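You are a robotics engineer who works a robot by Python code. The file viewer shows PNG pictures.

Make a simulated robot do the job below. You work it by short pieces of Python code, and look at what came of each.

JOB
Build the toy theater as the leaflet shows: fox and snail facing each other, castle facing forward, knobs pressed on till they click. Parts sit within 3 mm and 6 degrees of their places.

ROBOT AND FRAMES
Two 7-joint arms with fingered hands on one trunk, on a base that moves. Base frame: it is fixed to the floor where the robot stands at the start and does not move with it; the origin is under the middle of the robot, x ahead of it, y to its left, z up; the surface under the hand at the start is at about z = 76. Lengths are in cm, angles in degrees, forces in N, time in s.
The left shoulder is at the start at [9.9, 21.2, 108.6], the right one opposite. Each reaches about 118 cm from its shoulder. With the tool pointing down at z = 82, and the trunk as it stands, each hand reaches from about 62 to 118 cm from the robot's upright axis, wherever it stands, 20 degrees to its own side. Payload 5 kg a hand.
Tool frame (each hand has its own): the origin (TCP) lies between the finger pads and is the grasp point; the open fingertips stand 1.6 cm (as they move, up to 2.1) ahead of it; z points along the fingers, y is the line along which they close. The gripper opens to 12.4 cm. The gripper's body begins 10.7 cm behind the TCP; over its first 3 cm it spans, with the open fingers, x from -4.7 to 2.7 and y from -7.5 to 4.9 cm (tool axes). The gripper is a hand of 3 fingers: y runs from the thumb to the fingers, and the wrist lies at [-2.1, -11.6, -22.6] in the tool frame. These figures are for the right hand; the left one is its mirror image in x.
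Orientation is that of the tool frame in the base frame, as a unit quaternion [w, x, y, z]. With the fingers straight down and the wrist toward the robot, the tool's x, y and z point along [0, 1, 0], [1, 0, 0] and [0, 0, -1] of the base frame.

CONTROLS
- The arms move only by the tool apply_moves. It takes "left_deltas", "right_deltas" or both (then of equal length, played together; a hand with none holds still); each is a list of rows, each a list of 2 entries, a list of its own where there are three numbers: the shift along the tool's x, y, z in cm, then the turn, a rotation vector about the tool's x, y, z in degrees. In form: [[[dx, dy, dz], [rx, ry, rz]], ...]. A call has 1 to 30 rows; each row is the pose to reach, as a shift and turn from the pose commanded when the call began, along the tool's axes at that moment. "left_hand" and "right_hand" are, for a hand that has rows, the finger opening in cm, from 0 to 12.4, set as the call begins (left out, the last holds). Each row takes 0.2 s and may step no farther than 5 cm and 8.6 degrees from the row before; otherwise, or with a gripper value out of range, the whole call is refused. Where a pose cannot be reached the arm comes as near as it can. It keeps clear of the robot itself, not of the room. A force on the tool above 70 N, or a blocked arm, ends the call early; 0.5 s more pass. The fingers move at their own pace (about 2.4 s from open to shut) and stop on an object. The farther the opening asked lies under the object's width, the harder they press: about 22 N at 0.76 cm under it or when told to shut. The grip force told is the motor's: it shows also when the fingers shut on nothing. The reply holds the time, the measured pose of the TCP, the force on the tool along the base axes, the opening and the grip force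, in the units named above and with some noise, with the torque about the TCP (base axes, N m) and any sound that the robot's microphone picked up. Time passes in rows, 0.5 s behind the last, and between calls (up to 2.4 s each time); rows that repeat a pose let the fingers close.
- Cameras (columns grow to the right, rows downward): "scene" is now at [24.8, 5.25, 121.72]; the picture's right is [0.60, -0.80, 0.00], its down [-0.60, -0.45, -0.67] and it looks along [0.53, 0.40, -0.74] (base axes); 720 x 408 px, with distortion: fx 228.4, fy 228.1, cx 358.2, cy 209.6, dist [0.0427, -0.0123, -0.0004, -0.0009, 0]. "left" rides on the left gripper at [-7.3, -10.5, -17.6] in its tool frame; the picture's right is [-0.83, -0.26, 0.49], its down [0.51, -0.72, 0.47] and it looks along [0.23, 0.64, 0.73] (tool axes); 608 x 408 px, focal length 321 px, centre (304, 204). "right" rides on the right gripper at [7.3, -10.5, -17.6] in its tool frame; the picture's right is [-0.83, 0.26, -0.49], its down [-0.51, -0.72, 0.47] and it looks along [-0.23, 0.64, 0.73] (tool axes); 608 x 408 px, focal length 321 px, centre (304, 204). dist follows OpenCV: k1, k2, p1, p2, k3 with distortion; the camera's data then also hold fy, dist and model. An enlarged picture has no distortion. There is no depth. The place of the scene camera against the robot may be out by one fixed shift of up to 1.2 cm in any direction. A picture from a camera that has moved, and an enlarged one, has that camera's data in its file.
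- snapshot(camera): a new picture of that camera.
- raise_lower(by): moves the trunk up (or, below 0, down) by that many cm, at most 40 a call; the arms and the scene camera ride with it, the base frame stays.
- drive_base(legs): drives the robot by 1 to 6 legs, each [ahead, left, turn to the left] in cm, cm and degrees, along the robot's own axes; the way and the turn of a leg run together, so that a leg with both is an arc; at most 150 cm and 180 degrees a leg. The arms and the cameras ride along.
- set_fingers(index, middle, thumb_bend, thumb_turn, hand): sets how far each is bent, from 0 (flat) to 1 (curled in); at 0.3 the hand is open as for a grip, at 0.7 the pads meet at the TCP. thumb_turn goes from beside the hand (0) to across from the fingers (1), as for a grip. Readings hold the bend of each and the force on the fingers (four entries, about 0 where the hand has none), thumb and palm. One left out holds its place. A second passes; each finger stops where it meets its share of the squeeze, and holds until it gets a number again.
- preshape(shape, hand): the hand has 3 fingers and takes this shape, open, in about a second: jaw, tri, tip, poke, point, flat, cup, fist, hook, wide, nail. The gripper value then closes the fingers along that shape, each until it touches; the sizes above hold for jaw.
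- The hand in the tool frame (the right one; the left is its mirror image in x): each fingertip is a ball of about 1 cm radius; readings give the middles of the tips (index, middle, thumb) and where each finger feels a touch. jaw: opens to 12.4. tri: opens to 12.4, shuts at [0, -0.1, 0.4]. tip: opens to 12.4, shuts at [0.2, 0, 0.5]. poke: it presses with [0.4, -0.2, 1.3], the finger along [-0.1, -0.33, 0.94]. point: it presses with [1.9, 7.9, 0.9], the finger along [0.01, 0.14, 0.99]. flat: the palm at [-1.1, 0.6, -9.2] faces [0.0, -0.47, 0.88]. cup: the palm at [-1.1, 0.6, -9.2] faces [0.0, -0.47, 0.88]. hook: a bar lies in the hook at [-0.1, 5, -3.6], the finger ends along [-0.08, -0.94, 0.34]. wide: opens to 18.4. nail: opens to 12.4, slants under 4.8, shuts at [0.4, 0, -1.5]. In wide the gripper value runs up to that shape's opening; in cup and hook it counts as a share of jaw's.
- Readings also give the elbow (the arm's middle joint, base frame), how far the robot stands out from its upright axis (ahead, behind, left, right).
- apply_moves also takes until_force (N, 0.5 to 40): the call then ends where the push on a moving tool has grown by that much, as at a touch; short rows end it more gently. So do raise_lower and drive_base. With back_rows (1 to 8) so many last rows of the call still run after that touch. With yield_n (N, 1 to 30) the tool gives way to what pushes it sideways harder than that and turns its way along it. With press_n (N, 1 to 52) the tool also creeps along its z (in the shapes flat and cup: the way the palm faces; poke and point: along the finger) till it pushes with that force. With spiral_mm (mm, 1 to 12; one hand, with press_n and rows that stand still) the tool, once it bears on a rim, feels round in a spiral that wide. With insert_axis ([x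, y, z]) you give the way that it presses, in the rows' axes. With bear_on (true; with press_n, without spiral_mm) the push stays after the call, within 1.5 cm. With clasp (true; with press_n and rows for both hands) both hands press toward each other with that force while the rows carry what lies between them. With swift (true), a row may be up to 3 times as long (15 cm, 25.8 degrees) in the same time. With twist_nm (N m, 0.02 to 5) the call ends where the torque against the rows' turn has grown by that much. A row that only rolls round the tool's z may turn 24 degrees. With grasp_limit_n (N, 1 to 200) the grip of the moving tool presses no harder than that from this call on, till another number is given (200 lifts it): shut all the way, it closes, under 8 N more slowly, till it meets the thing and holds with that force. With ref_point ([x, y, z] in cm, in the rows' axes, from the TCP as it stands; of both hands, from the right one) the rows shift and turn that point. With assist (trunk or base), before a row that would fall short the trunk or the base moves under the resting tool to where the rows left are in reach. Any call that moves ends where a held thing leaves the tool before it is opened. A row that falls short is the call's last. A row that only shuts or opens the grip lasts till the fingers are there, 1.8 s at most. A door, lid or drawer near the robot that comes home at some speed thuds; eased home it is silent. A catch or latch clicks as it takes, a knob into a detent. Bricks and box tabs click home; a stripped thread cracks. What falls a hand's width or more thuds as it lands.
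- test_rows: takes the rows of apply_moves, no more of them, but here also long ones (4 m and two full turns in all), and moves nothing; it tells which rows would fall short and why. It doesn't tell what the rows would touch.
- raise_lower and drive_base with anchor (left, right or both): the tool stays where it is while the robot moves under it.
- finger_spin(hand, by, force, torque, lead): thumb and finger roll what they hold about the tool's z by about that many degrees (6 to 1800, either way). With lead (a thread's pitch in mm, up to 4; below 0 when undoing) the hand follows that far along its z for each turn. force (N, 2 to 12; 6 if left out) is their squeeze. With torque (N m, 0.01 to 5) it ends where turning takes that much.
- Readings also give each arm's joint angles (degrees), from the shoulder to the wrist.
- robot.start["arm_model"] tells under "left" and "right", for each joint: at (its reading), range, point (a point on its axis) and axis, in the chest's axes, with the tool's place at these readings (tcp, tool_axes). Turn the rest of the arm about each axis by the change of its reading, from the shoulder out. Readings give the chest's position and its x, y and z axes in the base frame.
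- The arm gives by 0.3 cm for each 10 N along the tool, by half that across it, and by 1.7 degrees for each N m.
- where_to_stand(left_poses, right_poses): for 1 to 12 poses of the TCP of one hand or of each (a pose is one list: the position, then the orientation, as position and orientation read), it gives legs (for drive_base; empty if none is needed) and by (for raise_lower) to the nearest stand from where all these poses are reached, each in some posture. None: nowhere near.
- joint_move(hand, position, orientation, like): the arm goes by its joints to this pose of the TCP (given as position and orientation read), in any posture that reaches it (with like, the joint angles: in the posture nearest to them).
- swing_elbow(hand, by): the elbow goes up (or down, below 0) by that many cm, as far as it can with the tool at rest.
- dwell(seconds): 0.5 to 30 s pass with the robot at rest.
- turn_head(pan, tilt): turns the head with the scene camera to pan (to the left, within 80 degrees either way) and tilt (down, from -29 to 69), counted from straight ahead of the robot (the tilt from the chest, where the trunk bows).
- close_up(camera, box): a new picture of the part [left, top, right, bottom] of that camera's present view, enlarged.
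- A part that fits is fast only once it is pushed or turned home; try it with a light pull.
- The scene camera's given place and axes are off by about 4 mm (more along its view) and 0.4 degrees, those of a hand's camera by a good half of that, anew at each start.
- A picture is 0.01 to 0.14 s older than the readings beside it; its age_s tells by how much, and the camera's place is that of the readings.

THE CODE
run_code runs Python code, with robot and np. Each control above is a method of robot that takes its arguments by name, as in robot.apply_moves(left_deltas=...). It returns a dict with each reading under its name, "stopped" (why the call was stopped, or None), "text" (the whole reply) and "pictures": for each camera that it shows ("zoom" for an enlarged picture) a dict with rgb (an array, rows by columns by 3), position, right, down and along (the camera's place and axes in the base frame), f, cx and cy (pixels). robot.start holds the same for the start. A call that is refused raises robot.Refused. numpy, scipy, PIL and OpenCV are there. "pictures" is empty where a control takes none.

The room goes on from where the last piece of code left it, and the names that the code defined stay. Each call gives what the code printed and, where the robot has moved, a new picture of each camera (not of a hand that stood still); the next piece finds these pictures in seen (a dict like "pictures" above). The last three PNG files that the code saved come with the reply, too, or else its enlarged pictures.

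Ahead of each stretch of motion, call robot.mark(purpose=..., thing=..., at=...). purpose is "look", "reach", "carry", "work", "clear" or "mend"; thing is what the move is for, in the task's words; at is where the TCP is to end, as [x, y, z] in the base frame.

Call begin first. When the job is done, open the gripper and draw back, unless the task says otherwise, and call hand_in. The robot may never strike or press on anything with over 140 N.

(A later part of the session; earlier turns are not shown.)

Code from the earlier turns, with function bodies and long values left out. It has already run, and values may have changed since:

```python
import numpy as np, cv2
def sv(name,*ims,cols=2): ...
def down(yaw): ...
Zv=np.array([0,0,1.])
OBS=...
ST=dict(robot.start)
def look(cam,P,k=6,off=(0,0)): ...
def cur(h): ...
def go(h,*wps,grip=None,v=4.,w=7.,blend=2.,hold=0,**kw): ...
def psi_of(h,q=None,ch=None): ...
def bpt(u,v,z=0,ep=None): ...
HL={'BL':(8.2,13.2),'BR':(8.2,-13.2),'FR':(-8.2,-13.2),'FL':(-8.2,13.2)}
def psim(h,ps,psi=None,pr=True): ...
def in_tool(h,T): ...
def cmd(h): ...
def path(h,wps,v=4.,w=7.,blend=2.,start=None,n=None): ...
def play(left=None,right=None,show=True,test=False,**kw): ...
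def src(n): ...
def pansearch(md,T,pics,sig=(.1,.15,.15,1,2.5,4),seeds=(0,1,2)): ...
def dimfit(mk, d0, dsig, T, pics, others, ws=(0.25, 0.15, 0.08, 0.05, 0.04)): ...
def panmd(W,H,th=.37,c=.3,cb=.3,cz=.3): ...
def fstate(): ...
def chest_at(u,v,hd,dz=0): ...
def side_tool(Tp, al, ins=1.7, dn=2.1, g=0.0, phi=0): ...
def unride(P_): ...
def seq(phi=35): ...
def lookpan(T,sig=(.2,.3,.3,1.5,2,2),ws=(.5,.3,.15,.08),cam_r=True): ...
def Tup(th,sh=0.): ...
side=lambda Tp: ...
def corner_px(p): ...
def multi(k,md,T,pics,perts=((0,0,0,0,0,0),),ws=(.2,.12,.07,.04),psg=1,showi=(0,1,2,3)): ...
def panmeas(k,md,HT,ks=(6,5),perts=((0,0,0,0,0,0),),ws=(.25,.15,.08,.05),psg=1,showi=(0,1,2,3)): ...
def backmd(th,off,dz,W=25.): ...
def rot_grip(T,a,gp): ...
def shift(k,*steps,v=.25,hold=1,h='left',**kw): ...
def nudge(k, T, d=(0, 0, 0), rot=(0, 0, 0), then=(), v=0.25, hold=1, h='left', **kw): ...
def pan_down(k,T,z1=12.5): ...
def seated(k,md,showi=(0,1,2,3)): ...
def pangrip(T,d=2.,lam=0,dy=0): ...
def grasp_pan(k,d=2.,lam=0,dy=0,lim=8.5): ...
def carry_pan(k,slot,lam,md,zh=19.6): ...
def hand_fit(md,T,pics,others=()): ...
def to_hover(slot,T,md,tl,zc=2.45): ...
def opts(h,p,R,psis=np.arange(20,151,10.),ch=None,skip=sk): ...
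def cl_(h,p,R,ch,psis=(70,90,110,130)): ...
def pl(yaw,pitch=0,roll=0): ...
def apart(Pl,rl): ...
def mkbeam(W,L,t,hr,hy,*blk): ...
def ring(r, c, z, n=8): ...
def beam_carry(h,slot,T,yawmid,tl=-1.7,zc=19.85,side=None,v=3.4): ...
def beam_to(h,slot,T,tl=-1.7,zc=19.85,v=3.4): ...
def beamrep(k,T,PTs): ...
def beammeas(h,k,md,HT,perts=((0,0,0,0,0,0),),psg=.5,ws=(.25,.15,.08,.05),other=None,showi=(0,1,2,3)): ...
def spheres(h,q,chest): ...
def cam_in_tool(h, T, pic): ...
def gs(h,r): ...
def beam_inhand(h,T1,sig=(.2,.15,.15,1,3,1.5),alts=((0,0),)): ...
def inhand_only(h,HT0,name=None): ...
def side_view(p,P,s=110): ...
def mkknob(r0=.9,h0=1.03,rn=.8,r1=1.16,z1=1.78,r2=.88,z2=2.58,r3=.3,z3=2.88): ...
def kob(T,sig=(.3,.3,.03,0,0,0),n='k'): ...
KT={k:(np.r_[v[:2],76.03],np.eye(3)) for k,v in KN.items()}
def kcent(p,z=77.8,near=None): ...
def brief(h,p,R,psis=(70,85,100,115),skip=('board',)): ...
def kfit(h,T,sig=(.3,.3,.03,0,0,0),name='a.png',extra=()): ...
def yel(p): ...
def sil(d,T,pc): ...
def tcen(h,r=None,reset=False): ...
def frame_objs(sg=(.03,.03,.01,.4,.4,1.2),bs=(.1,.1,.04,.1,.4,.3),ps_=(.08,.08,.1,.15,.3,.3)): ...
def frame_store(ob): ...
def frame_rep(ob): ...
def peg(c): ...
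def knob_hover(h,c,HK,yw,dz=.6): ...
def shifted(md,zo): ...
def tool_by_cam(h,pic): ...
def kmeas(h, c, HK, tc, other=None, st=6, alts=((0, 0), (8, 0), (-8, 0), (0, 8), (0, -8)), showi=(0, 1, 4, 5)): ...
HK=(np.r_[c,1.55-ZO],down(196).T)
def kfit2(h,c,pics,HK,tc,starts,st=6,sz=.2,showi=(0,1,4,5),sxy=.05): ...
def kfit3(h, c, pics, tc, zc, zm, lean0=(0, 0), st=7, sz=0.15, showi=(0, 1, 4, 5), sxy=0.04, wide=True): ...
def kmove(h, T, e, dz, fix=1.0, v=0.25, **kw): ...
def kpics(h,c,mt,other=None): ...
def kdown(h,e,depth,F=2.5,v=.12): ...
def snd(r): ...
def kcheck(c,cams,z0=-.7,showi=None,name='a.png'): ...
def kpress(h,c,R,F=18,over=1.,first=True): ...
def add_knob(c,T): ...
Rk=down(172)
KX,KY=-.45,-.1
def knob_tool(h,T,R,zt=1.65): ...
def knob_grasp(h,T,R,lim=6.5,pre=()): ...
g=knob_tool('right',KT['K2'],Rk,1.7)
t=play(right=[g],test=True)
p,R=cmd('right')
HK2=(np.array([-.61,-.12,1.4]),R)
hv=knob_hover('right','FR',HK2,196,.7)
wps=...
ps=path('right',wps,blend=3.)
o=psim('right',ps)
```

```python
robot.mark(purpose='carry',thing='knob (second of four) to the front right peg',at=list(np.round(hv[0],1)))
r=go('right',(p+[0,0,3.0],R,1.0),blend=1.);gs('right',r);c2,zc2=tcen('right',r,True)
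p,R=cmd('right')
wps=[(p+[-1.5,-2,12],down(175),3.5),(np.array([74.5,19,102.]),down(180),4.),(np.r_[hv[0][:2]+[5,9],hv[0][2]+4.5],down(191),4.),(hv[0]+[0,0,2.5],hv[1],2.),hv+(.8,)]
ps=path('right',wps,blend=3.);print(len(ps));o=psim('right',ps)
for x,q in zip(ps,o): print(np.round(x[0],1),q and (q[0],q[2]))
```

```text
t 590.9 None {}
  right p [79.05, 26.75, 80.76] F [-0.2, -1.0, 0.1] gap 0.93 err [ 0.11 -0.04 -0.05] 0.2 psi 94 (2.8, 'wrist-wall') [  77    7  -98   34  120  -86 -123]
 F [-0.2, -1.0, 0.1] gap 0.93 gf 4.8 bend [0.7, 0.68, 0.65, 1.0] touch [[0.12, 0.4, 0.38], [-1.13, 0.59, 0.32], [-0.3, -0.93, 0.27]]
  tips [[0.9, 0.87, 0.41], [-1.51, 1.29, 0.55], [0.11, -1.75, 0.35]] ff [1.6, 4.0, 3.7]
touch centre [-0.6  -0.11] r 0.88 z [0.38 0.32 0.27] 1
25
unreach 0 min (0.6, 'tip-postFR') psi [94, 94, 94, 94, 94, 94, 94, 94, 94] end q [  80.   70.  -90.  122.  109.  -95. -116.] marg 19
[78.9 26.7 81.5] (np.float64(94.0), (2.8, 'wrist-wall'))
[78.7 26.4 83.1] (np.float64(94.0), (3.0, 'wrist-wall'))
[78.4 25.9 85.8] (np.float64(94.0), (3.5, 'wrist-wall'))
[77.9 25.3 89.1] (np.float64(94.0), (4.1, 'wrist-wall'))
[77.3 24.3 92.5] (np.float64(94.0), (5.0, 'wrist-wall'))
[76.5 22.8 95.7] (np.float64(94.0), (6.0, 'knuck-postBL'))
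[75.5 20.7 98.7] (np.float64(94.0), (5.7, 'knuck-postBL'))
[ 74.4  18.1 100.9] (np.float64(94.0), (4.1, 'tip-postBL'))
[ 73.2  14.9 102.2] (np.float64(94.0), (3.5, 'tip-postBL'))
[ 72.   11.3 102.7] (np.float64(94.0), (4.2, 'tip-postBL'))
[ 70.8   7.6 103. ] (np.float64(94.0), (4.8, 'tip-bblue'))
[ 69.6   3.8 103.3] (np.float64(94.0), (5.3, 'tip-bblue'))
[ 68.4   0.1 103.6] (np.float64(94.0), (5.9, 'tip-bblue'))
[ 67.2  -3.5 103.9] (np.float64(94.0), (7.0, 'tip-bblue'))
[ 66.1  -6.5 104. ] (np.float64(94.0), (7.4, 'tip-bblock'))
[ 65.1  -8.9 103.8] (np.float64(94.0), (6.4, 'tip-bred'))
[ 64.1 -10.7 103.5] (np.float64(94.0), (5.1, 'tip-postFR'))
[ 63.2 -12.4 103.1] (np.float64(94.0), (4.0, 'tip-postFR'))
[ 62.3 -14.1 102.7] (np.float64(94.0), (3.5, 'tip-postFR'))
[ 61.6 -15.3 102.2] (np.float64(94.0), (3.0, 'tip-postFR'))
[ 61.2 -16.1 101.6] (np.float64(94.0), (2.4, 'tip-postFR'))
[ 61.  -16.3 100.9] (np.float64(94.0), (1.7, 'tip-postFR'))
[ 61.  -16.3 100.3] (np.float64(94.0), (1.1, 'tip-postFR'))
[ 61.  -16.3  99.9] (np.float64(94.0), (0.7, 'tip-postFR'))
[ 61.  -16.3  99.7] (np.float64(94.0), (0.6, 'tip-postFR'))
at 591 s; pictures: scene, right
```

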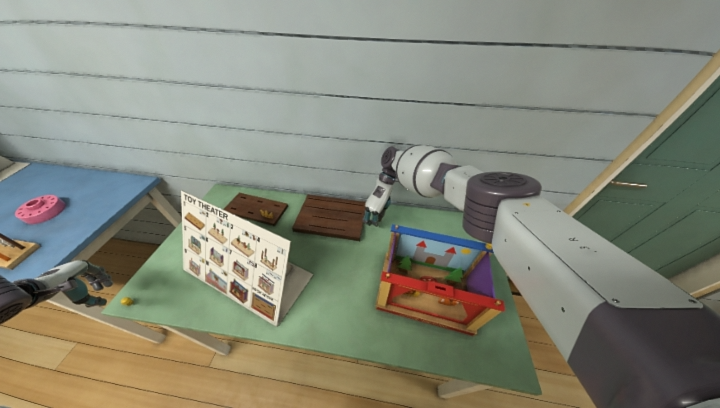

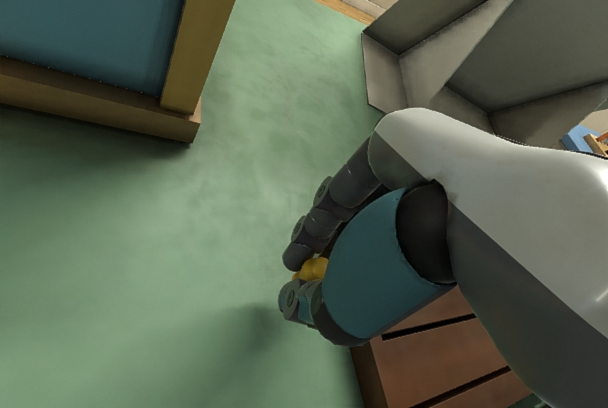

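```python
print(play(right=ps,test=True))
r=play(right=ps+[ps[-1]]);gs('right',r);c2,zc2=tcen('right',r,True)
pics=kpics('right','FR',np.r_[c2,1.1])
T,mt,ln,e=kfit3('right','FR',pics,c2,zc2,1.1,wide=True)
```

```text
every row is in reach
right fingertips at the last pose, as now bent (base frame): [[60.5, -17.4, 99.3], [59.4, -15.2, 99.2], [62.9, -16.0, 99.4]]
t 596.2 None {}
  right p [61.03, -16.34, 99.77] F [-0.3, -0.4, -0.1] gap 0.89 err [-0.   -0.02  0.02] 0.2 psi 99 (0.5, 'tip-postFR') [  91   70 -103  122  111  -91 -118]
 F [-0.3, -0.4, -0.1] gap 0.89 gf 6.6 bend [0.7, 0.68, 0.65, 1.0] touch [[0.2, 0.34, 0.24], [-1.08, 0.71, 0.28], [-0.3, -0.94, 0.16]]
  tips [[0.74, 0.78, 0.33], [-1.51, 1.31, 0.51], [0.0, -1.69, 0.3]] ff [1.6, 5.3, 5.4]
touch centre [-0.61 -0.08] r 0.92 z [0.24 0.28 0.16] 1
   157 mouth [-0.62 -0.17  1.19] lean [-2.83  4.91] ref [-0.65 -0.12  0.52]
   156 mouth [-0.62 -0.17  1.19] lean [-2.65  4.78] ref [-0.65 -0.11  0.52]
   155 mouth [-0.62 -0.17  1.19] lean [-2.65  4.81] ref [-0.66 -0.1   0.32]
   155 mouth [-0.62 -0.18  1.19] lean [-2.85  5.01] ref [-0.67 -0.09  0.12]
lean u,v [-4.95  2.72] | mouth-peg u,v,z [0.044, -0.078, 0.728] | tool cam-reading [ 0.02 -0.08 -0.21]
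at 596 s; pictures: scene, right, a.png
```

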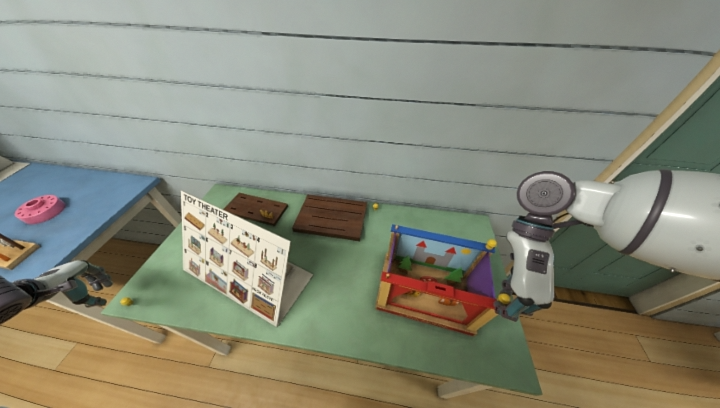

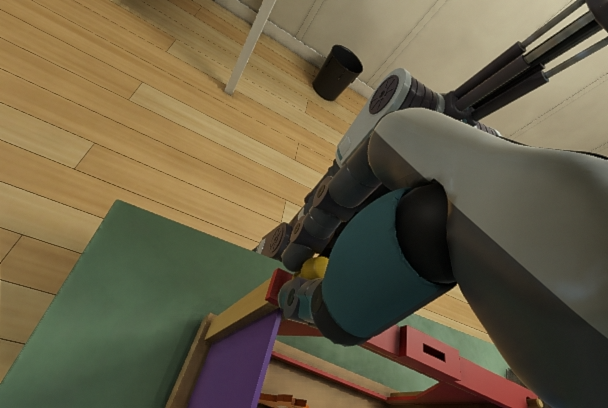

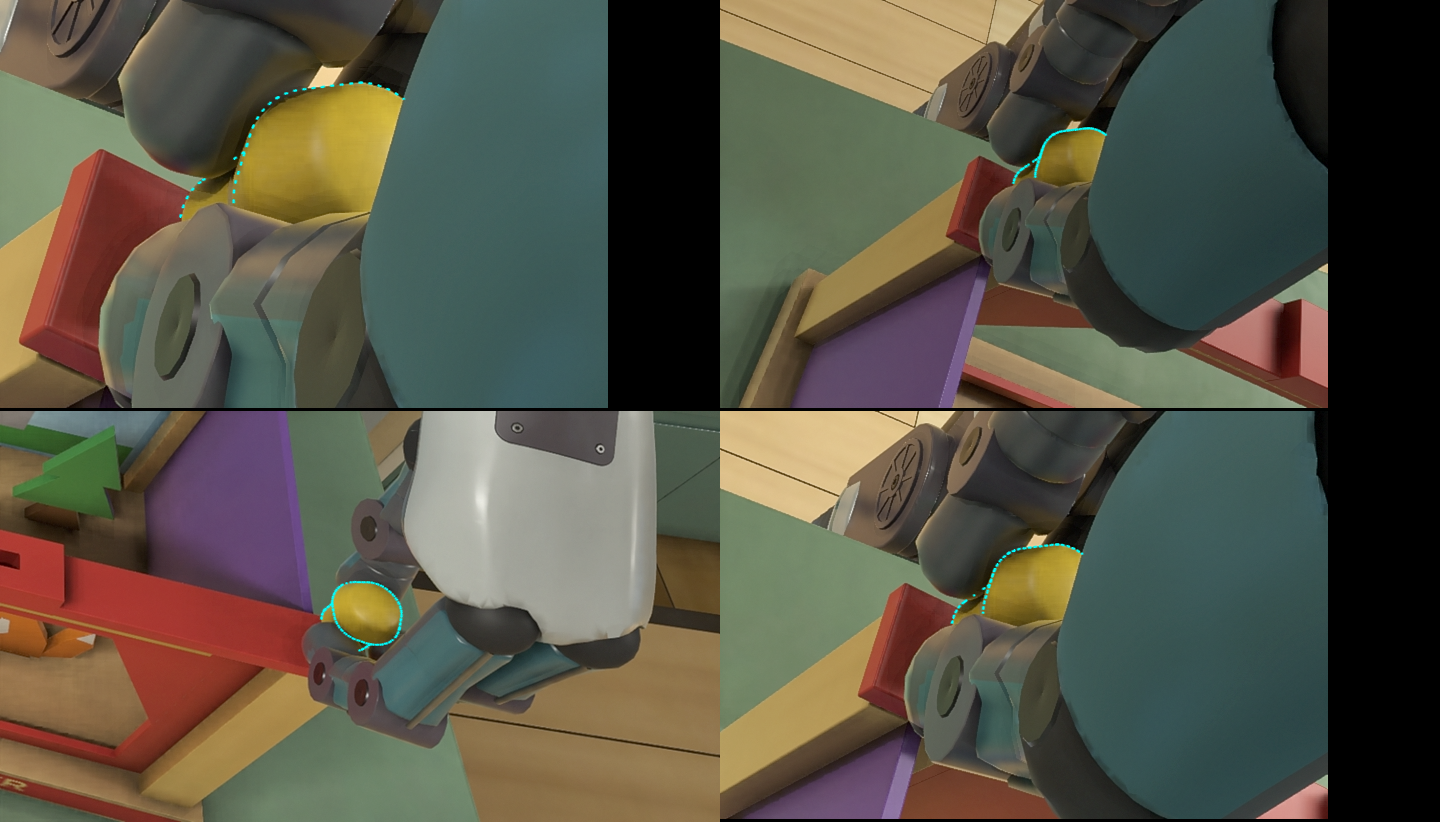

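```python
r=kmove('right',T,e,.25);gs('right',r);c2,zc2=tcen('right',r)
pics=kpics('right','FR',mt)
T,mt,ln,e=kfit3('right','FR',pics,c2,zc2,mt[2],lean0=ln,wide=False)
```

```text
t 597.5 None {}
  right p [61.21, -16.21, 99.17] F [-0.2, 0.7, -0.2] gap 0.89 err [ 0.11  0.08 -0.09] 0.4 psi 99 (-0.1, 'tip-postFR') [  90   69 -103  119  115  -92 -122]
 F [-0.2, 0.7, -0.2] gap 0.89 gf 6.6 bend [0.7, 0.68, 0.65, 1.0] touch [[0.23, 0.39, 0.27], [-1.12, 0.7, 0.31], [-0.25, -0.88, 0.22]]
  tips [[0.74, 0.78, 0.33], [-1.51, 1.31, 0.51], [0.0, -1.69, 0.3]] ff [1.5, 5.3, 5.4]
touch centre [-0.6  -0.06] r 0.91 z [0.26 0.3  0.19] 2
   143 mouth [-0.61 -0.19  1.19] lean [-2.92  5.49] ref [-0.66 -0.1   0.26]
   143 mouth [-0.61 -0.19  1.2 ] lean [-2.9   5.38] ref [-0.65 -0.11  0.36]
   141 mouth [-0.61 -0.19  1.2 ] lean [-2.99  5.37] ref [-0.66 -0.1   0.26]
   141 mouth [-0.61 -0.18  1.2 ] lean [-2.85  5.26] ref [-0.66 -0.1   0.26]
lean u,v [-0.89  0.29] | mouth-peg u,v,z [0.102, 0.002, 0.173] | tool cam-reading [-0.05 -0.13 -0.17]
at 598 s; pictures: scene, right, a.png
```

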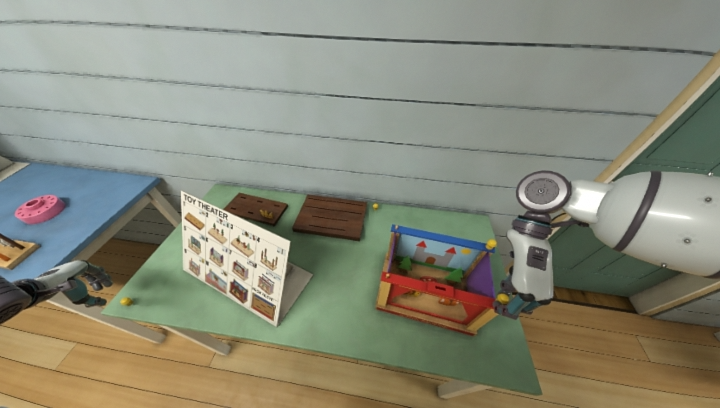

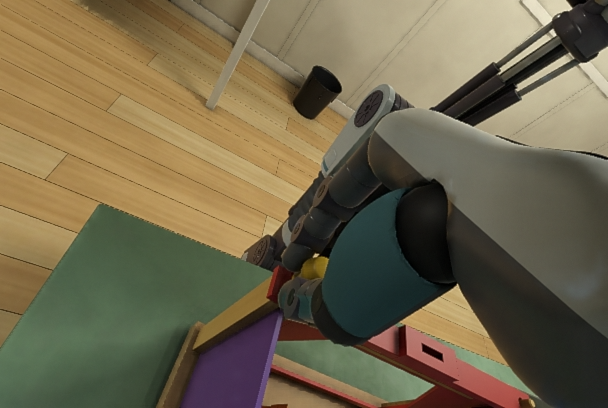

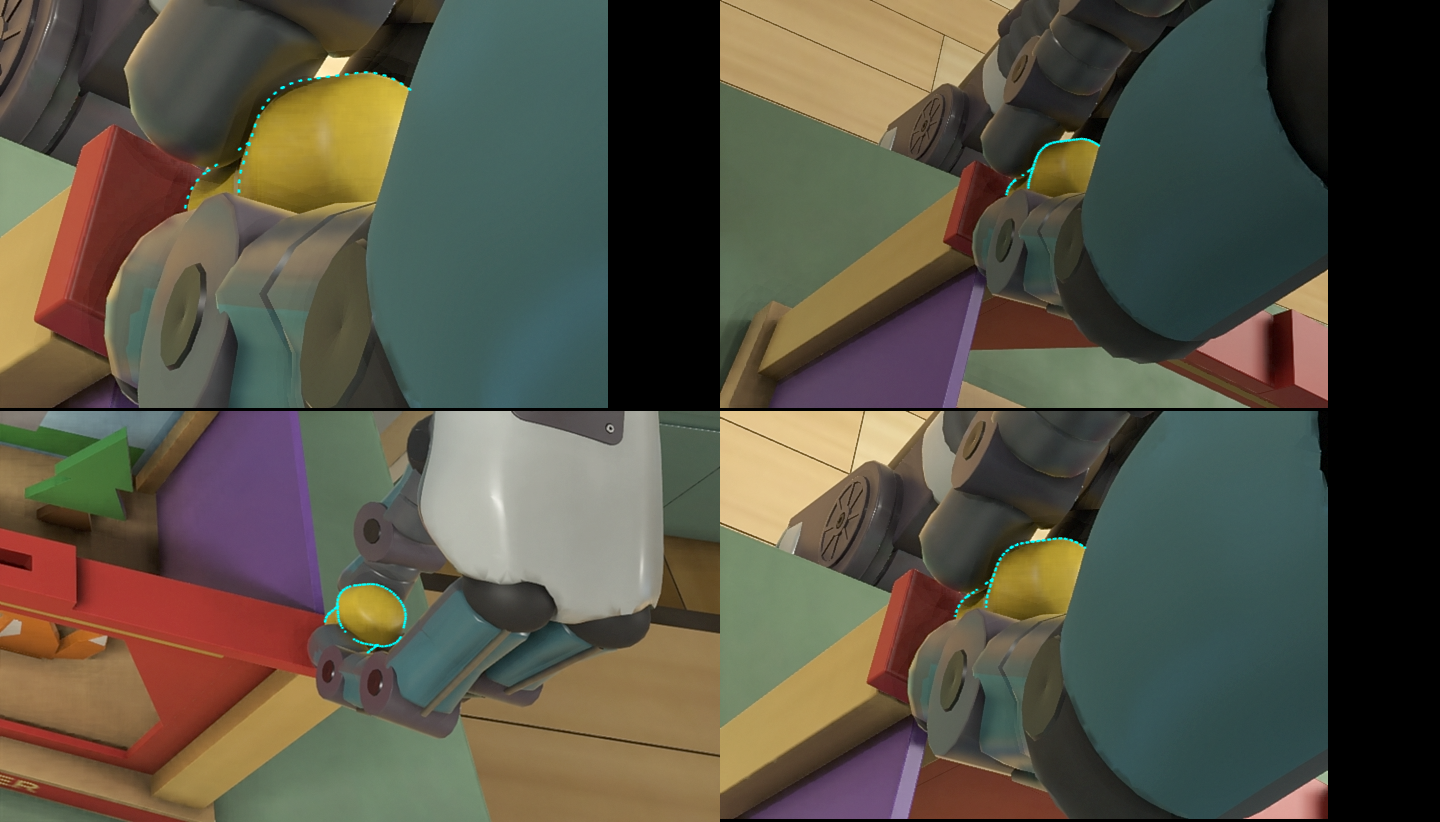

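```python
z0=cur('right')[0][2]
r=kdown('right',e,.9);print('went down',z0-cur('right')[0][2]);c2,zc2=tcen('right',r,True)
pics=kpics('right','FR',mt)
T,mt,ln,e=kfit3('right','FR',pics,c2,zc2,mt[2],lean0=ln,wide=False)
```

```text
t 600.4 stopped in row 10 (right hand): the force on the tool changed by as much as was asked; the commanded pose now lies on the row's line, as far along as the tool got {}
  right p [61.13, -16.29, 98.2] F [0.0, -0.3, 0.6] gap 0.89 err [0.09 0.01 0.04] 0.3 psi 100 (-0.9, 'tip-postFR') [  89   69 -103  118  114  -92 -122]
 F [0.0, -0.3, 0.6] gap 0.89 gf 6.6 bend [0.71, 0.68, 0.65, 1.0] touch [[0.43, 0.54, 0.56], [-1.13, 0.75, 0.29], [-0.27, -0.95, 0.29]]
  tips [[0.74, 0.78, 0.33], [-1.51, 1.31, 0.51], [0.0, -1.69, 0.3]] ff [2.1, 5.2, 5.4]
went down 0.9699999999999989
touch centre [-0.43  0.04] r 1.00 z [0.56 0.29 0.29] 1
   90 mouth [-0.29 -0.04  1.17] lean [-11.77   1.61] ref [-0.48 -0.01  0.28]
   87 mouth [-0.31  0.    1.14] lean [-12.08   0.69] ref [-0.46  0.01  0.44]
   85 mouth [-0.31 -0.04  1.17] lean [-11.47   1.57] ref [-0.48 -0.02  0.37]
   85 mouth [-0.32  0.05  1.15] lean [-11.82  -0.52] ref [-0.48  0.04  0.35]
lean u,v [3.31 8.94] | mouth-peg u,v,z [-0.124, -0.345, -0.742] | tool cam-reading [-0.01 -0.1  -0.14]
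at 600 s; pictures: scene, right, a.png
```

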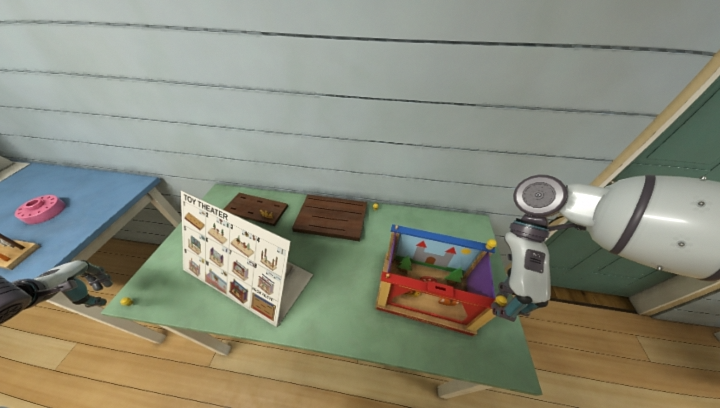

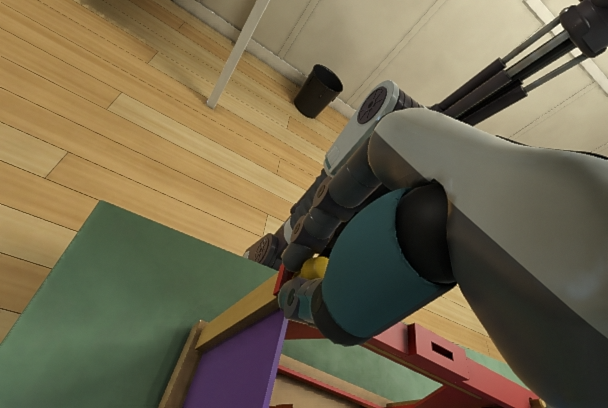

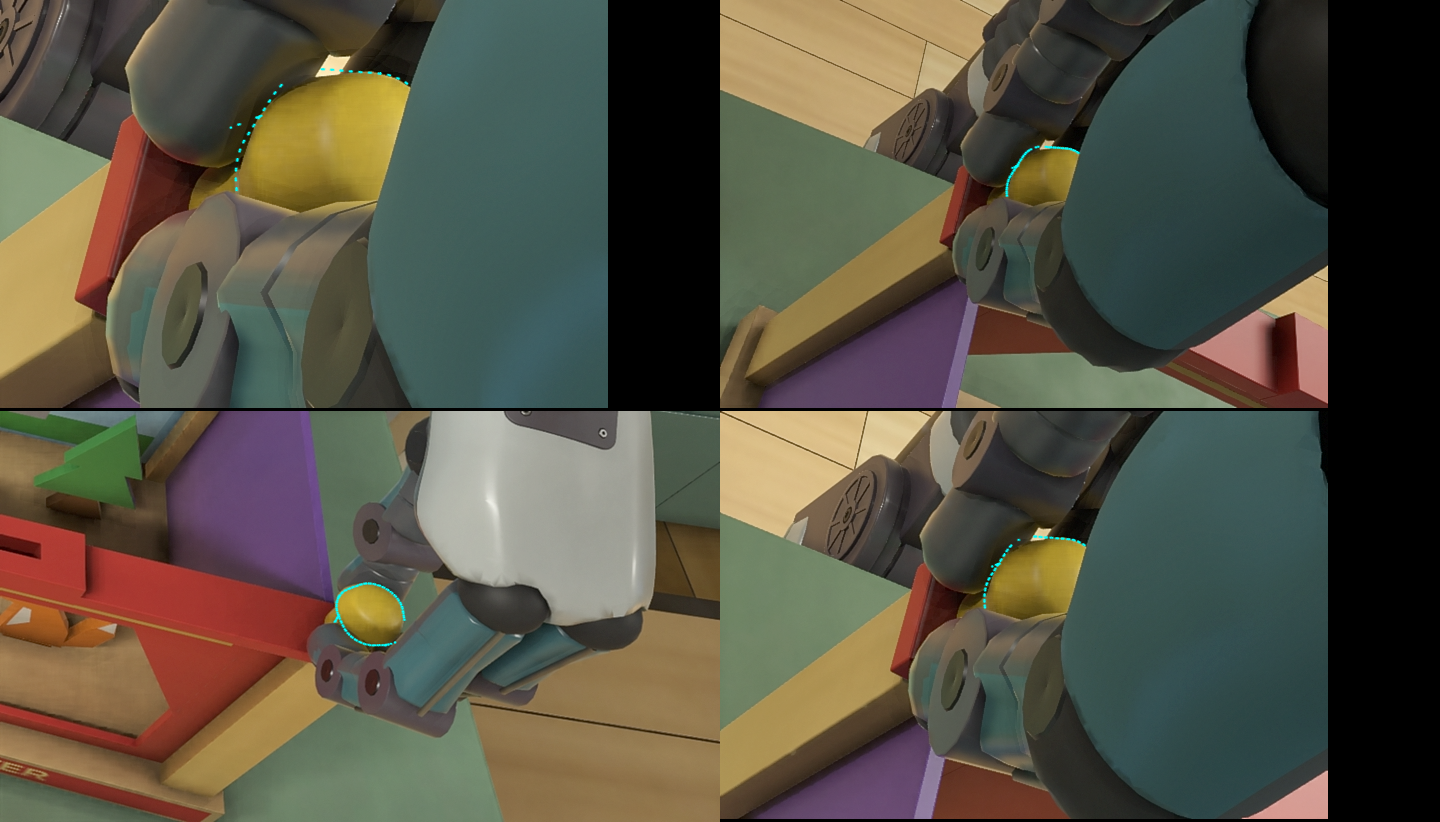

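```python
h='right';c='FR';Rv=down(196);P=peg(c);p,R=cmd(h);q=P-Rv@[-.4,.12,0]
robot.mark(purpose='work',thing='press the knob on the front right peg till it clicks',at=list(np.round(q+2.3*Zv,1)))
ps=[(p+.05*Zv,R),(p+.1*Zv,R),(p+.15*Zv,R)]+path(h,[(p+2.4*Zv,R,.8),(q+4.5*Zv,Rv,.8)],blend=1.,w=3,start=(p+.15*Zv,R))
r=play(right=ps,right_hand=2.9);gs(h,r);snd(r)
Tk=kcheck(c,(h,'scene'))
```

```text
t 603.7 None {}
  right p [61.24, -15.98, 102.15] F [-0.1, 0.8, 0.0] gap 2.94 err [0.04 0.08 0.  ] 0.5 psi 97 (3.1, 'tip-postFR') [  92   70 -101  123  113  -94 -117]
 F [-0.1, 0.8, 0.0] gap 2.94 gf 0.1 bend [0.61, 0.61, 0.6, 1.0] touch None
  tips [[0.84, 2.4, 0.51], [-1.61, 2.5, 0.53], [0.03, -2.47, 0.27]] ff [0.0, 0.1, 0.1]
inliers [166] [(67, 0.62), (60, 0.37), (45, 0.24), (26, 0.25)]
FR mouth-peg [0.028, 0.033, -0.785] lean [-0.05  0.34]
at 604 s; pictures: scene, right, a.png
```

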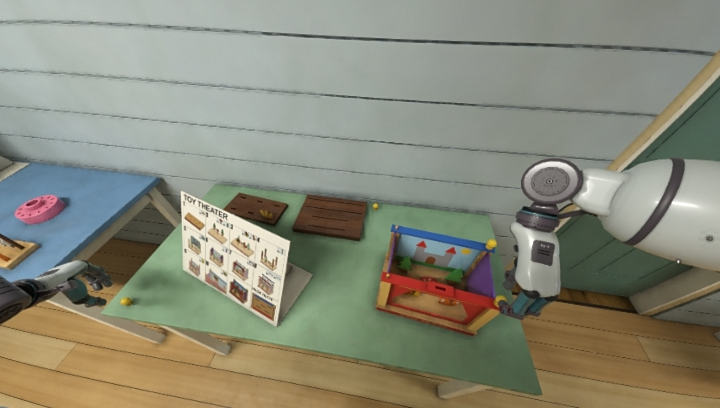

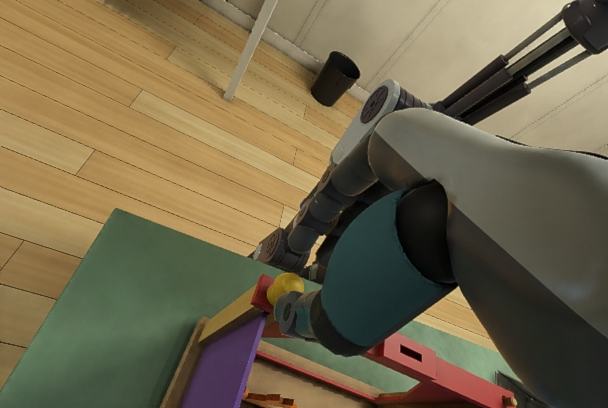

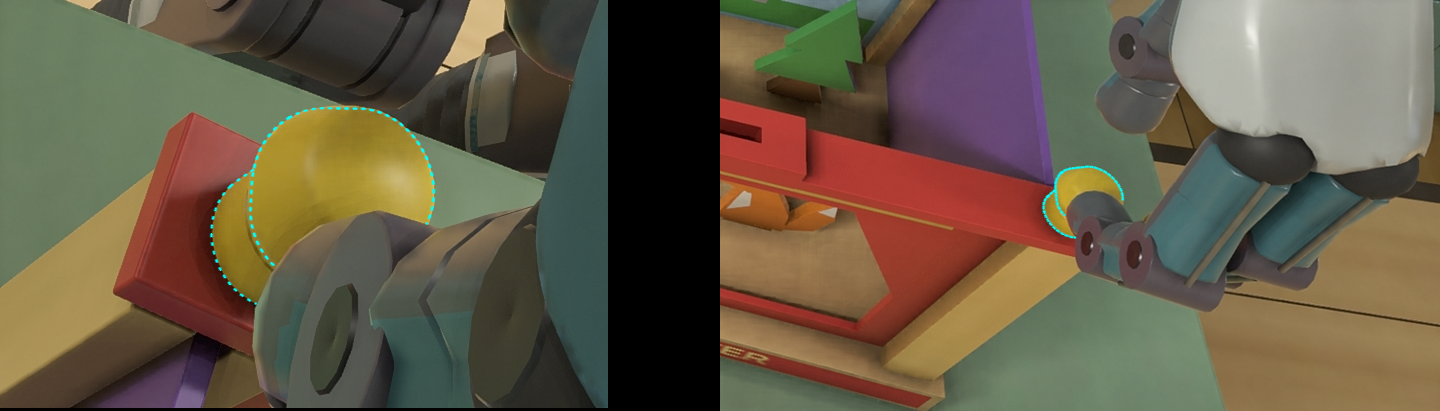

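```python
r=kpress(h,c,Rv)
print(r['text'][-900:])
```

```text
t 606.6 stopped in row 12 (right hand): the force on the tool changed by as much as was asked; the commanded pose now lies on the row's line, as far along as the tool got {'heard': 'snap'}
  right p [61.2, -16.2, 100.78] F [-0.5, -0.4, 3.1] gap 0.0 err [-0.   -0.14  1.03] 0.2 psi 97 (1.6, 'tip-postFR') [  90   70 -100  122  112  -93 -117]
 F [-0.5, -0.4, 3.1] gap 0.0 gf 14.3 bend [0.7, 0.72, 0.7, 1.0] touch [None, [-1.01, -0.23, 0.86], None]
  tips [[0.88, 0.55, 0.5], [-1.61, 0.15, 0.26], [-0.02, -0.68, 0.35]] ff [0.0, 2.5, 0.1]
SOUND ['heard: snap']
TCP over peg 3.1312613973584718
3, 0.02]
right_finger_gap: 0.0
right_grasp_force: 14.3
right_shape: jaw
right_bend: [0.7, 0.72, 0.7, 1.0]
right_finger forces: [0.0, 2.5, 0.0, 0.0, 0.1, 0.1]
right_fingertips: [[0.88, 0.55, 0.5], [-1.61, 0.15, 0.26], [-0.02, -0.68, 0.35]]
right_touch: [-, [-1.01, -0.23, 0.86], -]
right_joint angles: [90.2, 69.6, -100.5, 122.5, 111.6, -93.1, -117.1]
right_elbow: [62.32, -52.89, 134.21]
right joints allow a turn about the tool's z of: [130.0, -80.0]
trunk travel left (down, up): [-56.0, 0.3]
robot x, y, heading: [14.58, -5.32, 27.6]
stands out: [55.0, 26.0, 83.5, 73.2]
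chest position: [13.1, -5.71, 137.8]
chest axes: [[0.877, 0.4615, -0.1341], [-0.4657, 0.885, 0.0], [0.1187, 0.0624, 0.991]]
head pan, tilt: [5.1, 48.1]
heard: snap
stopped in row 12 (right hand): the force on the tool changed by as much as was asked; the commanded pose now lies on the row's line, as far along as the tool got
at 607 s; pictures: scene, right
```

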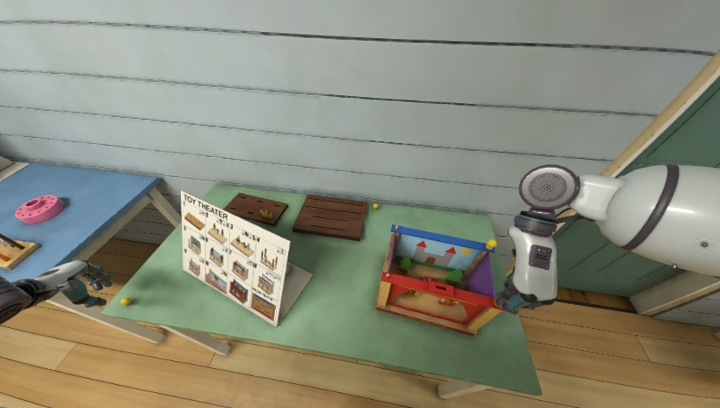

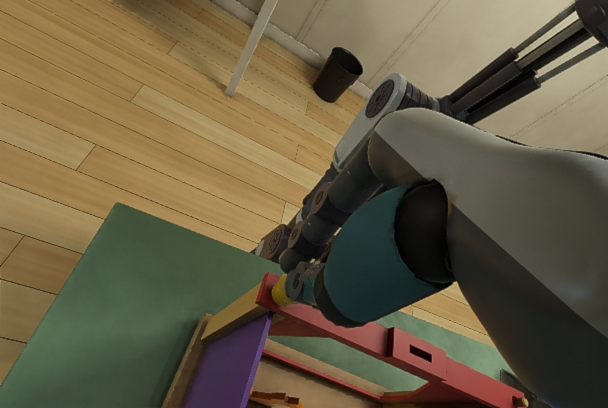

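```python
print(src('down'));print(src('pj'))
def camR(h,p,R):
    sx=1 if h=='right' else -1
    return dict(position=p+R@[7.3*sx,-10.5,-17.6],right=R@[-.83,.26*sx,-.49*sx],down=R@[-.51*sx,-.72,.47],along=R@[-.23*sx,.64,.73],f=321,cx=304,cy=204)
def pjs(cm,X):
    d=X-cm['position'];z=d@cm['along'];return np.round([304+321*d@cm['right']/z,204+321*d@cm['down']/z,np.linalg.norm(d)]).astype(int).tolist()
p,R=cmd('right')
for tp,yw in (((66,-30,104),130),((66,-30,104),110),((64,-32,102),110),((62,-32,102),100),((70,-30,102),120),((70,-30,102),140)):
    tp=np.array(tp,float);cm=camR('right',tp,down(yw));print(tp,yw,np.round(cm['position']),[pjs(cm,X) for X in (peg('FL'),peg('BL'),bpt(-8.2,0,18.5),peg('FR'))])
    ps=path('right',[(p+3*Zv,R,1.5),(tp,down(yw),3)],blend=2.);psim('right',ps)
```

```text
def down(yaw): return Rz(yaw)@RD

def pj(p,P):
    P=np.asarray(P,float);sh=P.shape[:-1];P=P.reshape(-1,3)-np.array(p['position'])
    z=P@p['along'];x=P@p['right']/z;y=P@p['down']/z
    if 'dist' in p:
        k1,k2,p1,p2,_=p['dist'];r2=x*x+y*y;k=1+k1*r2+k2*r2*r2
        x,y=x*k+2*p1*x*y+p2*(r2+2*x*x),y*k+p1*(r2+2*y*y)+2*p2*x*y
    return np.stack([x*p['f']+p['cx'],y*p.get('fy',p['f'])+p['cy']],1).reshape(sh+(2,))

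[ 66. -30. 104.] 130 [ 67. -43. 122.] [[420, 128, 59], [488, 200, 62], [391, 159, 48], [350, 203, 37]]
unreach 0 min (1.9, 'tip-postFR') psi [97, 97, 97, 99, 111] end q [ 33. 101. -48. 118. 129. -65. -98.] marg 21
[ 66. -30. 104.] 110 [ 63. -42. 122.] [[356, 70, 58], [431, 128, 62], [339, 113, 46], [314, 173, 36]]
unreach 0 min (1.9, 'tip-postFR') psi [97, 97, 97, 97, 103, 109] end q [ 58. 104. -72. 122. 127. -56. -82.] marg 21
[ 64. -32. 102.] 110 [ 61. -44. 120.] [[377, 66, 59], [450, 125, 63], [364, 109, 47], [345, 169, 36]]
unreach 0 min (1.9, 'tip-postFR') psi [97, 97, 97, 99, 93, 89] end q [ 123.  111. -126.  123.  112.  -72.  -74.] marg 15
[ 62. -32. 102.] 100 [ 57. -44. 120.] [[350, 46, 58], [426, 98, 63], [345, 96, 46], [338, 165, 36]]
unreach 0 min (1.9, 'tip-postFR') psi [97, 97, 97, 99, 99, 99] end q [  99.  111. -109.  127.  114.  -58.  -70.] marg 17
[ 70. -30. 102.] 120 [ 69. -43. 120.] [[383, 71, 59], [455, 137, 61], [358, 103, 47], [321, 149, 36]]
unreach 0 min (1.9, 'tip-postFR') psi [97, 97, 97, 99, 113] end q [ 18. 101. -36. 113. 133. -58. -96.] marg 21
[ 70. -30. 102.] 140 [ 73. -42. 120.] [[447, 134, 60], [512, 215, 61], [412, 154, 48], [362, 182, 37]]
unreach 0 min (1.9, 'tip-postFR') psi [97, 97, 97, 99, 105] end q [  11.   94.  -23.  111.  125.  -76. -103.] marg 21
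at 607 s; pictures: none, as the robot has not moved
```

```python
tp=np.array([63.,-31,102.5]);robot.mark(purpose='clear',thing='knob on the front right peg',at=list(tp))
ps=path('right',[(p+2.8*Zv,R,1.4),(p+[.5,-5,4],down(170),3),(tp,down(100),3)],blend=2.,w=8);psim('right',ps);print(play(right=ps,test=True))
r=play(right=ps[:2]+ps[2:],right_hand=4.)
Tk=kcheck('FR',('right','scene'),z0=-1)
```

```text
unreach 0 min (1.9, 'tip-postFR') psi [97, 97, 97, 101, 113, 119] end q [ 46. 110. -69. 127. 131. -42. -81.] marg 17
every row is in reach
right fingertips at the last pose, as now bent (base frame): [[62.0, -30.6, 102.2], [64.5, -30.5, 102.4], [63.1, -31.6, 102.4]]
t 610.6 None {}
  right p [63.02, -30.83, 102.66] F [0.9, -0.2, -0.1] gap 3.79 err [0.02 0.17 0.16] 0.5 psi 102 (11.0, 'tip-postFR') [  89  109 -101  127  117  -55  -70]
inliers [189] [(64, 0.45), (38, 0.35), (66, 0.3), (39, 0.28)]
FR mouth-peg [0.012, 0.022, -0.874] lean [-0.55  0.11]
at 611 s; pictures: scene, right, a.png
```

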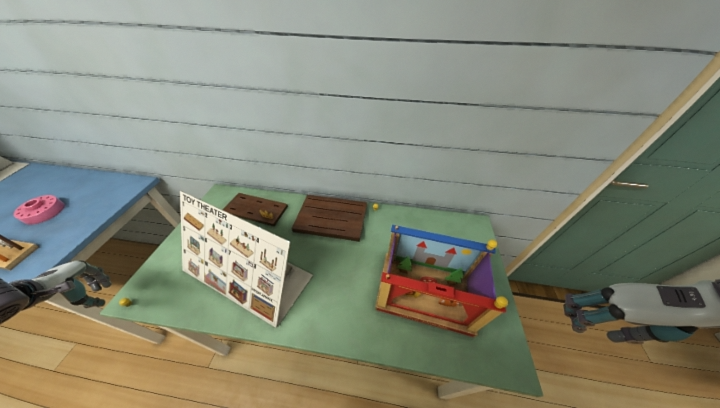

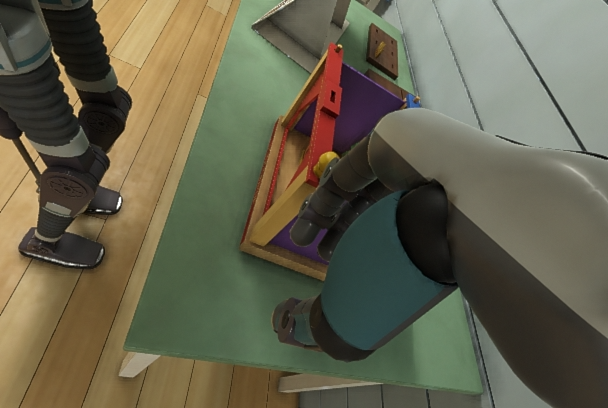

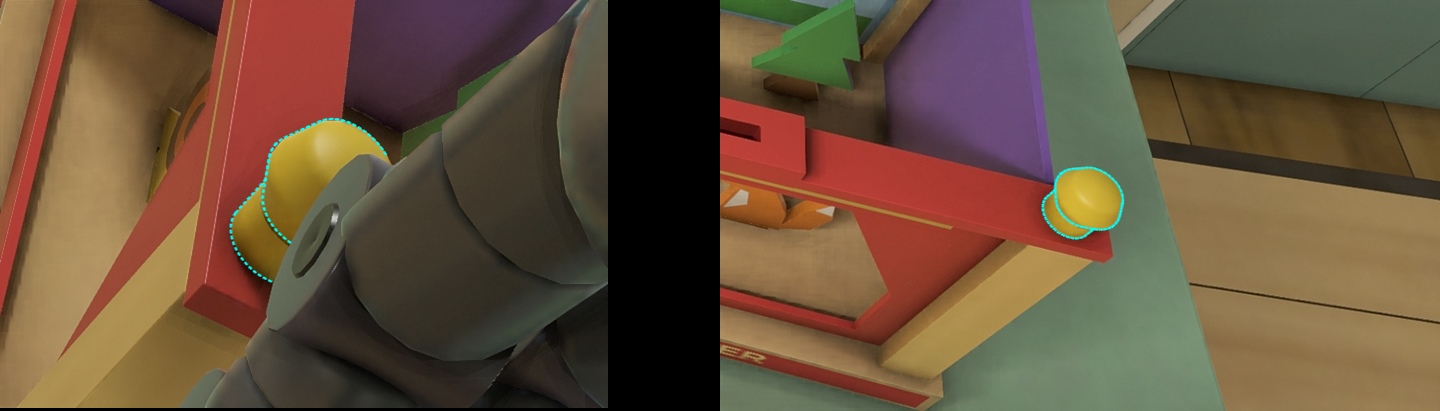

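```python
add_knob('FR',Tk)
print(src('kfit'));print(KX,KY)
T4,pk=kfit('left',KT['K4']) if isinstance(KT['K4'],tuple) else kfit('left',(np.array(KT['K4']),np.eye(3)))
print(T4[0],KT['K4'],cur('left')[0],cam_in_tool('left',T4,pk[0])[0],ST['left_finger_gap'])
```

```text
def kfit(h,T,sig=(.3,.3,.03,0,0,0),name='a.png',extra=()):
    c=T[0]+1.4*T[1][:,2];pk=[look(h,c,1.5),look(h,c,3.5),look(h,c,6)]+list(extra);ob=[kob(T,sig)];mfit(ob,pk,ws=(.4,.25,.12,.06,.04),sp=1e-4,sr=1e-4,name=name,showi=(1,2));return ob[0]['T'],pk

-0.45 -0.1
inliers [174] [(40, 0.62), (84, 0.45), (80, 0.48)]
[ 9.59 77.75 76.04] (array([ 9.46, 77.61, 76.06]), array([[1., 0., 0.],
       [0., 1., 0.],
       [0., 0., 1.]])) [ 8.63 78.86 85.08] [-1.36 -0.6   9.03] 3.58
at 611 s; pictures: a.png
```

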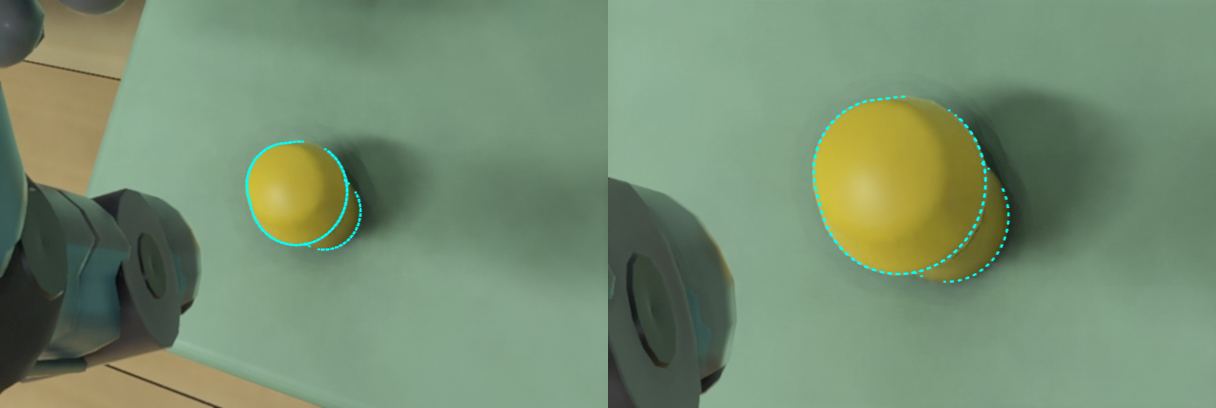

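```python
h='left';R4=down(62);g=knob_tool(h,T4,R4,1.7);print(g[0])
ps=path(h,[(g[0]+2.4*Zv,R4,1.2),(g[0]+.6*Zv,R4,.8),g+(.35,)],blend=1.);psim(h,ps);print(play(left=ps,test=True))
HKL=(np.array([.61,-.12,1.3]),R4);hv=knob_hover(h,'FL',HKL,18,.7);print(hv[0])
wps=[(g[0]+3*Zv,R4,1.),(np.array([11,78,93.]),down(62),3.5),(np.array([24,70,106.]),down(50),4.5),(np.array([44,50,110.]),down(32),4.5),(np.array([54,22,107.]),down(20),4.5),(hv[0]+2.5*Zv,hv[1],2.5),hv+(.8,)]
ps2=path(h,wps,blend=3.,start=g);print(len(ps2));o=psim(h,ps+ps2)
for x,q in zip(ps+ps2,o): print(np.round(x[0],1),q and (int(q[0]),q[2],np.round(q[1]).astype(int).tolist()))
```

```text
[10.03 77.63 77.74]
unreach 0 min (4.8, 'knuck-table') psi [113, 113, 125, 129] end q [ 102.   99. -144.   98.   13.  -24.   96.] marg 1
every row is in reach
left fingertips at the last pose, as now bent (base frame): [[11.7, 79.7, 77.3], [9.7, 80.7, 77.3], [8.3, 74.9, 77.3]]
[52.91  8.86 99.65]
36
unreach 0 min (1.1, 'tip-postFL') psi [113, 113, 125, 129, 129, 123, 117, 111, 105, 93, 87, 81, 79, 79, 79, 79] end q [ 76.  29. -96. 138.  28. -99.  96.] marg 1
[ 9.  78.8 84.5] (113, (11.6, 'knuck-table'), [108, 110, -136, 102, 37, -30, 63])
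[ 9.2 78.5 83.5] (113, (10.6, 'knuck-table'), [111, 110, -139, 102, 35, -29, 64])
[ 9.5 78.2 82.4] (113, (9.5, 'knuck-table'), [114, 110, -142, 101, 33, -29, 66])
[ 9.7 78.  81.4] (113, (8.5, 'knuck-table'), [116, 109, -145, 101, 32, -29, 67])
[10.  77.7 80.4] (117, (7.5, 'knuck-table'), [114, 107, -146, 100, 28, -28, 74])
[10.  77.6 79.5] (121, (6.6, 'knuck-table'), [110, 104, -146, 100, 23, -26, 81])
[10.  77.6 78.8] (125, (5.9, 'knuck-table'), [106, 102, -145, 99, 19, -25, 88])
[10.  77.6 78.2] (127, (5.3, 'knuck-table'), [104, 101, -145, 98, 16, -24, 92])
[10.  77.6 77.9] (129, (5.0, 'knuck-table'), [101, 99, -143, 98, 13, -24, 96])
[10.  77.6 77.7] (129, (4.8, 'knuck-table'), [102, 99, -144, 98, 13, -24, 96])
[10.  77.6 77.9] (129, (5.0, 'knuck-table'), [101, 99, -143, 98, 14, -24, 96])
[10.  77.6 78.4] (129, (5.5, 'knuck-table'), [98, 99, -140, 99, 14, -24, 96])
[10.  77.6 79.2] (129, (6.3, 'knuck-table'), [94, 100, -135, 99, 15, -24, 95])
[10.1 77.6 80.7] (127, (7.8, 'knuck-table'), [92, 101, -132, 101, 19, -25, 90])
[10.2 77.7 82.9] (125, (10.0, 'knuck-table'), [89, 103, -126, 103, 24, -26, 85])
[10.4 77.8 85.8] (123, (12.9, 'knuck-table'), [84, 105, -118, 105, 29, -27, 80])
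[10.8 77.8 89.2] (121, (16.3, 'knuck-table'), [79, 107, -111, 107, 35, -29, 74])
[12.  77.3 92.5] (119, (16.8, 'tip-leaf'), [76, 108, -104, 110, 40, -31, 70])
[13.9 76.2 95.6] (117, (16.4, 'tip-leaf'), [73, 109, -98, 113, 44, -33, 67])
[16.6 74.6 98.6] (115, (15.2, 'tip-leaf'), [70, 110, -92, 116, 47, -36, 64])
[ 19.4  72.8 101.4] (113, (14.0, 'tip-leaf'), [67, 109, -86, 119, 50, -38, 62])
[ 22.4  70.8 103.9] (111, (12.8, 'tip-leaf'), [64, 109, -80, 122, 52, -41, 60])
[ 25.4  68.4 105.7] (109, (11.2, 'tip-leaf'), [62, 107, -75, 125, 53, -44, 60])
[ 28.5  65.5 106.9] (107, (9.4, 'tip-leaf'), [60, 105, -70, 127, 53, -47, 61])
[ 31.6  62.4 107.5] (105, (7.2, 'tip-leaf'), [56, 102, -64, 130, 53, -50, 62])
[ 34.7  59.3 108.1] (101, (5.4, 'tip-leaf'), [57, 98, -63, 132, 52, -55, 62])
[ 37.8  56.2 108.8] (97, (4.6, 'tip-leaf'), [57, 93, -59, 133, 52, -60, 62])
[ 40.8  53.  109.3] (93, (5.0, 'tip-leaf'), [68, 88, -68, 134, 51, -64, 62])
[ 43.4  49.5 109.5] (91, (5.6, 'tip-leaf'), [75, 84, -74, 135, 50, -68, 64])
[ 45.4  45.6 109.5] (89, (5.3, 'tip-leaf'), [75, 79, -74, 137, 49, -72, 66])
[ 47.   41.5 109.1] (87, (5.0, 'tip-leaf'), [75, 74, -74, 139, 47, -75, 69])
[ 48.5  37.3 108.6] (85, (4.8, 'tip-leaf'), [74, 68, -74, 140, 45, -80, 72])
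[ 50.   33.2 108.2] (83, (5.5, 'tip-leaf'), [75, 63, -75, 141, 43, -84, 74])
[ 51.5  29.  107.7] (81, (8.3, 'tip-leaf'), [75, 56, -77, 141, 41, -87, 77])
[ 52.7  25.1 107.2] (79, (11.7, 'tip-leaf'), [74, 51, -78, 141, 39, -91, 78])
[ 53.5  21.7 106.6] (79, (12.3, 'tip-postFL'), [76, 46, -81, 141, 38, -93, 81])
[ 53.7  19.  105.9] (79, (9.8, 'tip-postFL'), [77, 42, -83, 140, 37, -94, 84])
[ 53.6  16.6 105. ] (79, (7.8, 'tip-postFL'), [77, 39, -86, 141, 35, -96, 87])
[ 53.4  14.3 104.1] (79, (5.9, 'tip-postFL'), [77, 36, -88, 140, 34, -97, 89])
[ 53.2  12.  103.3] (79, (4.4, 'tip-postFL'), [78, 33, -90, 140, 33, -99, 92])
[ 53.   10.3 102.5] (79, (3.5, 'tip-postFL'), [78, 31, -92, 140, 32, -99, 94])
[ 52.9   9.2 101.6] (79, (2.8, 'tip-postFL'), [77, 29, -94, 139, 31, -100, 95])
[ 52.9   8.9 100.8] (79, (2.1, 'tip-postFL'), [77, 29, -95, 139, 30, -99, 95])
[ 52.9   8.9 100.2] (79, (1.6, 'tip-postFL'), [77, 29, -95, 138, 29, -99, 95])
[52.9  8.9 99.8] (79, (1.3, 'tip-postFL'), [76, 29, -95, 138, 29, -99, 95])
[52.9  8.9 99.6] (79, (1.1, 'tip-postFL'), [76, 29, -96, 138, 28, -99, 96])
at 611 s; pictures: scene
```

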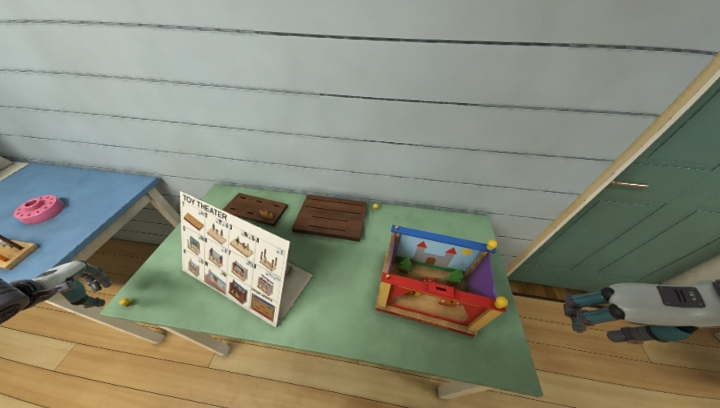

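```python
robot.mark(purpose='reach',thing='knob (third of four)',at=list(np.round(g[0],1)))
r=knob_grasp(h,T4,R4,lim=6.5)
if r: c4,zc4=tcen(h,r,True)
```

```text
t 614.2 None {}
  left p [9.69, 77.51, 77.9] F [0.4, -0.2, 0.0] gap 3.58 err [-0.34 -0.12  0.16] 0.6 psi 129 (4.9, 'knuck-table') [ 104   99 -148   97   12  -24   97]
inliers [129] [(45, 0.89), (81, 0.62), (77, 0.65)]
knob in tool [0.23 0.07 1.66] table z in tool 1.8568060626349507
 F [1.2, -0.2, 0.0] gap 0.72 gf 5.0 bend [0.71, 0.67, 0.66, 1.0] touch [[-0.11, 0.34, 0.26], [1.1, 0.66, 0.44], [0.26, -0.86, 0.26]]
  tips [[-0.89, 0.61, 0.46], [1.49, 1.23, 0.52], [0.01, -1.63, 0.28]] ff [0.9, 3.5, 3.5]
touch centre [ 0.65 -0.08] r 0.87 z [0.26 0.44 0.26] 1
at 617 s; pictures: scene, left, b.png
```

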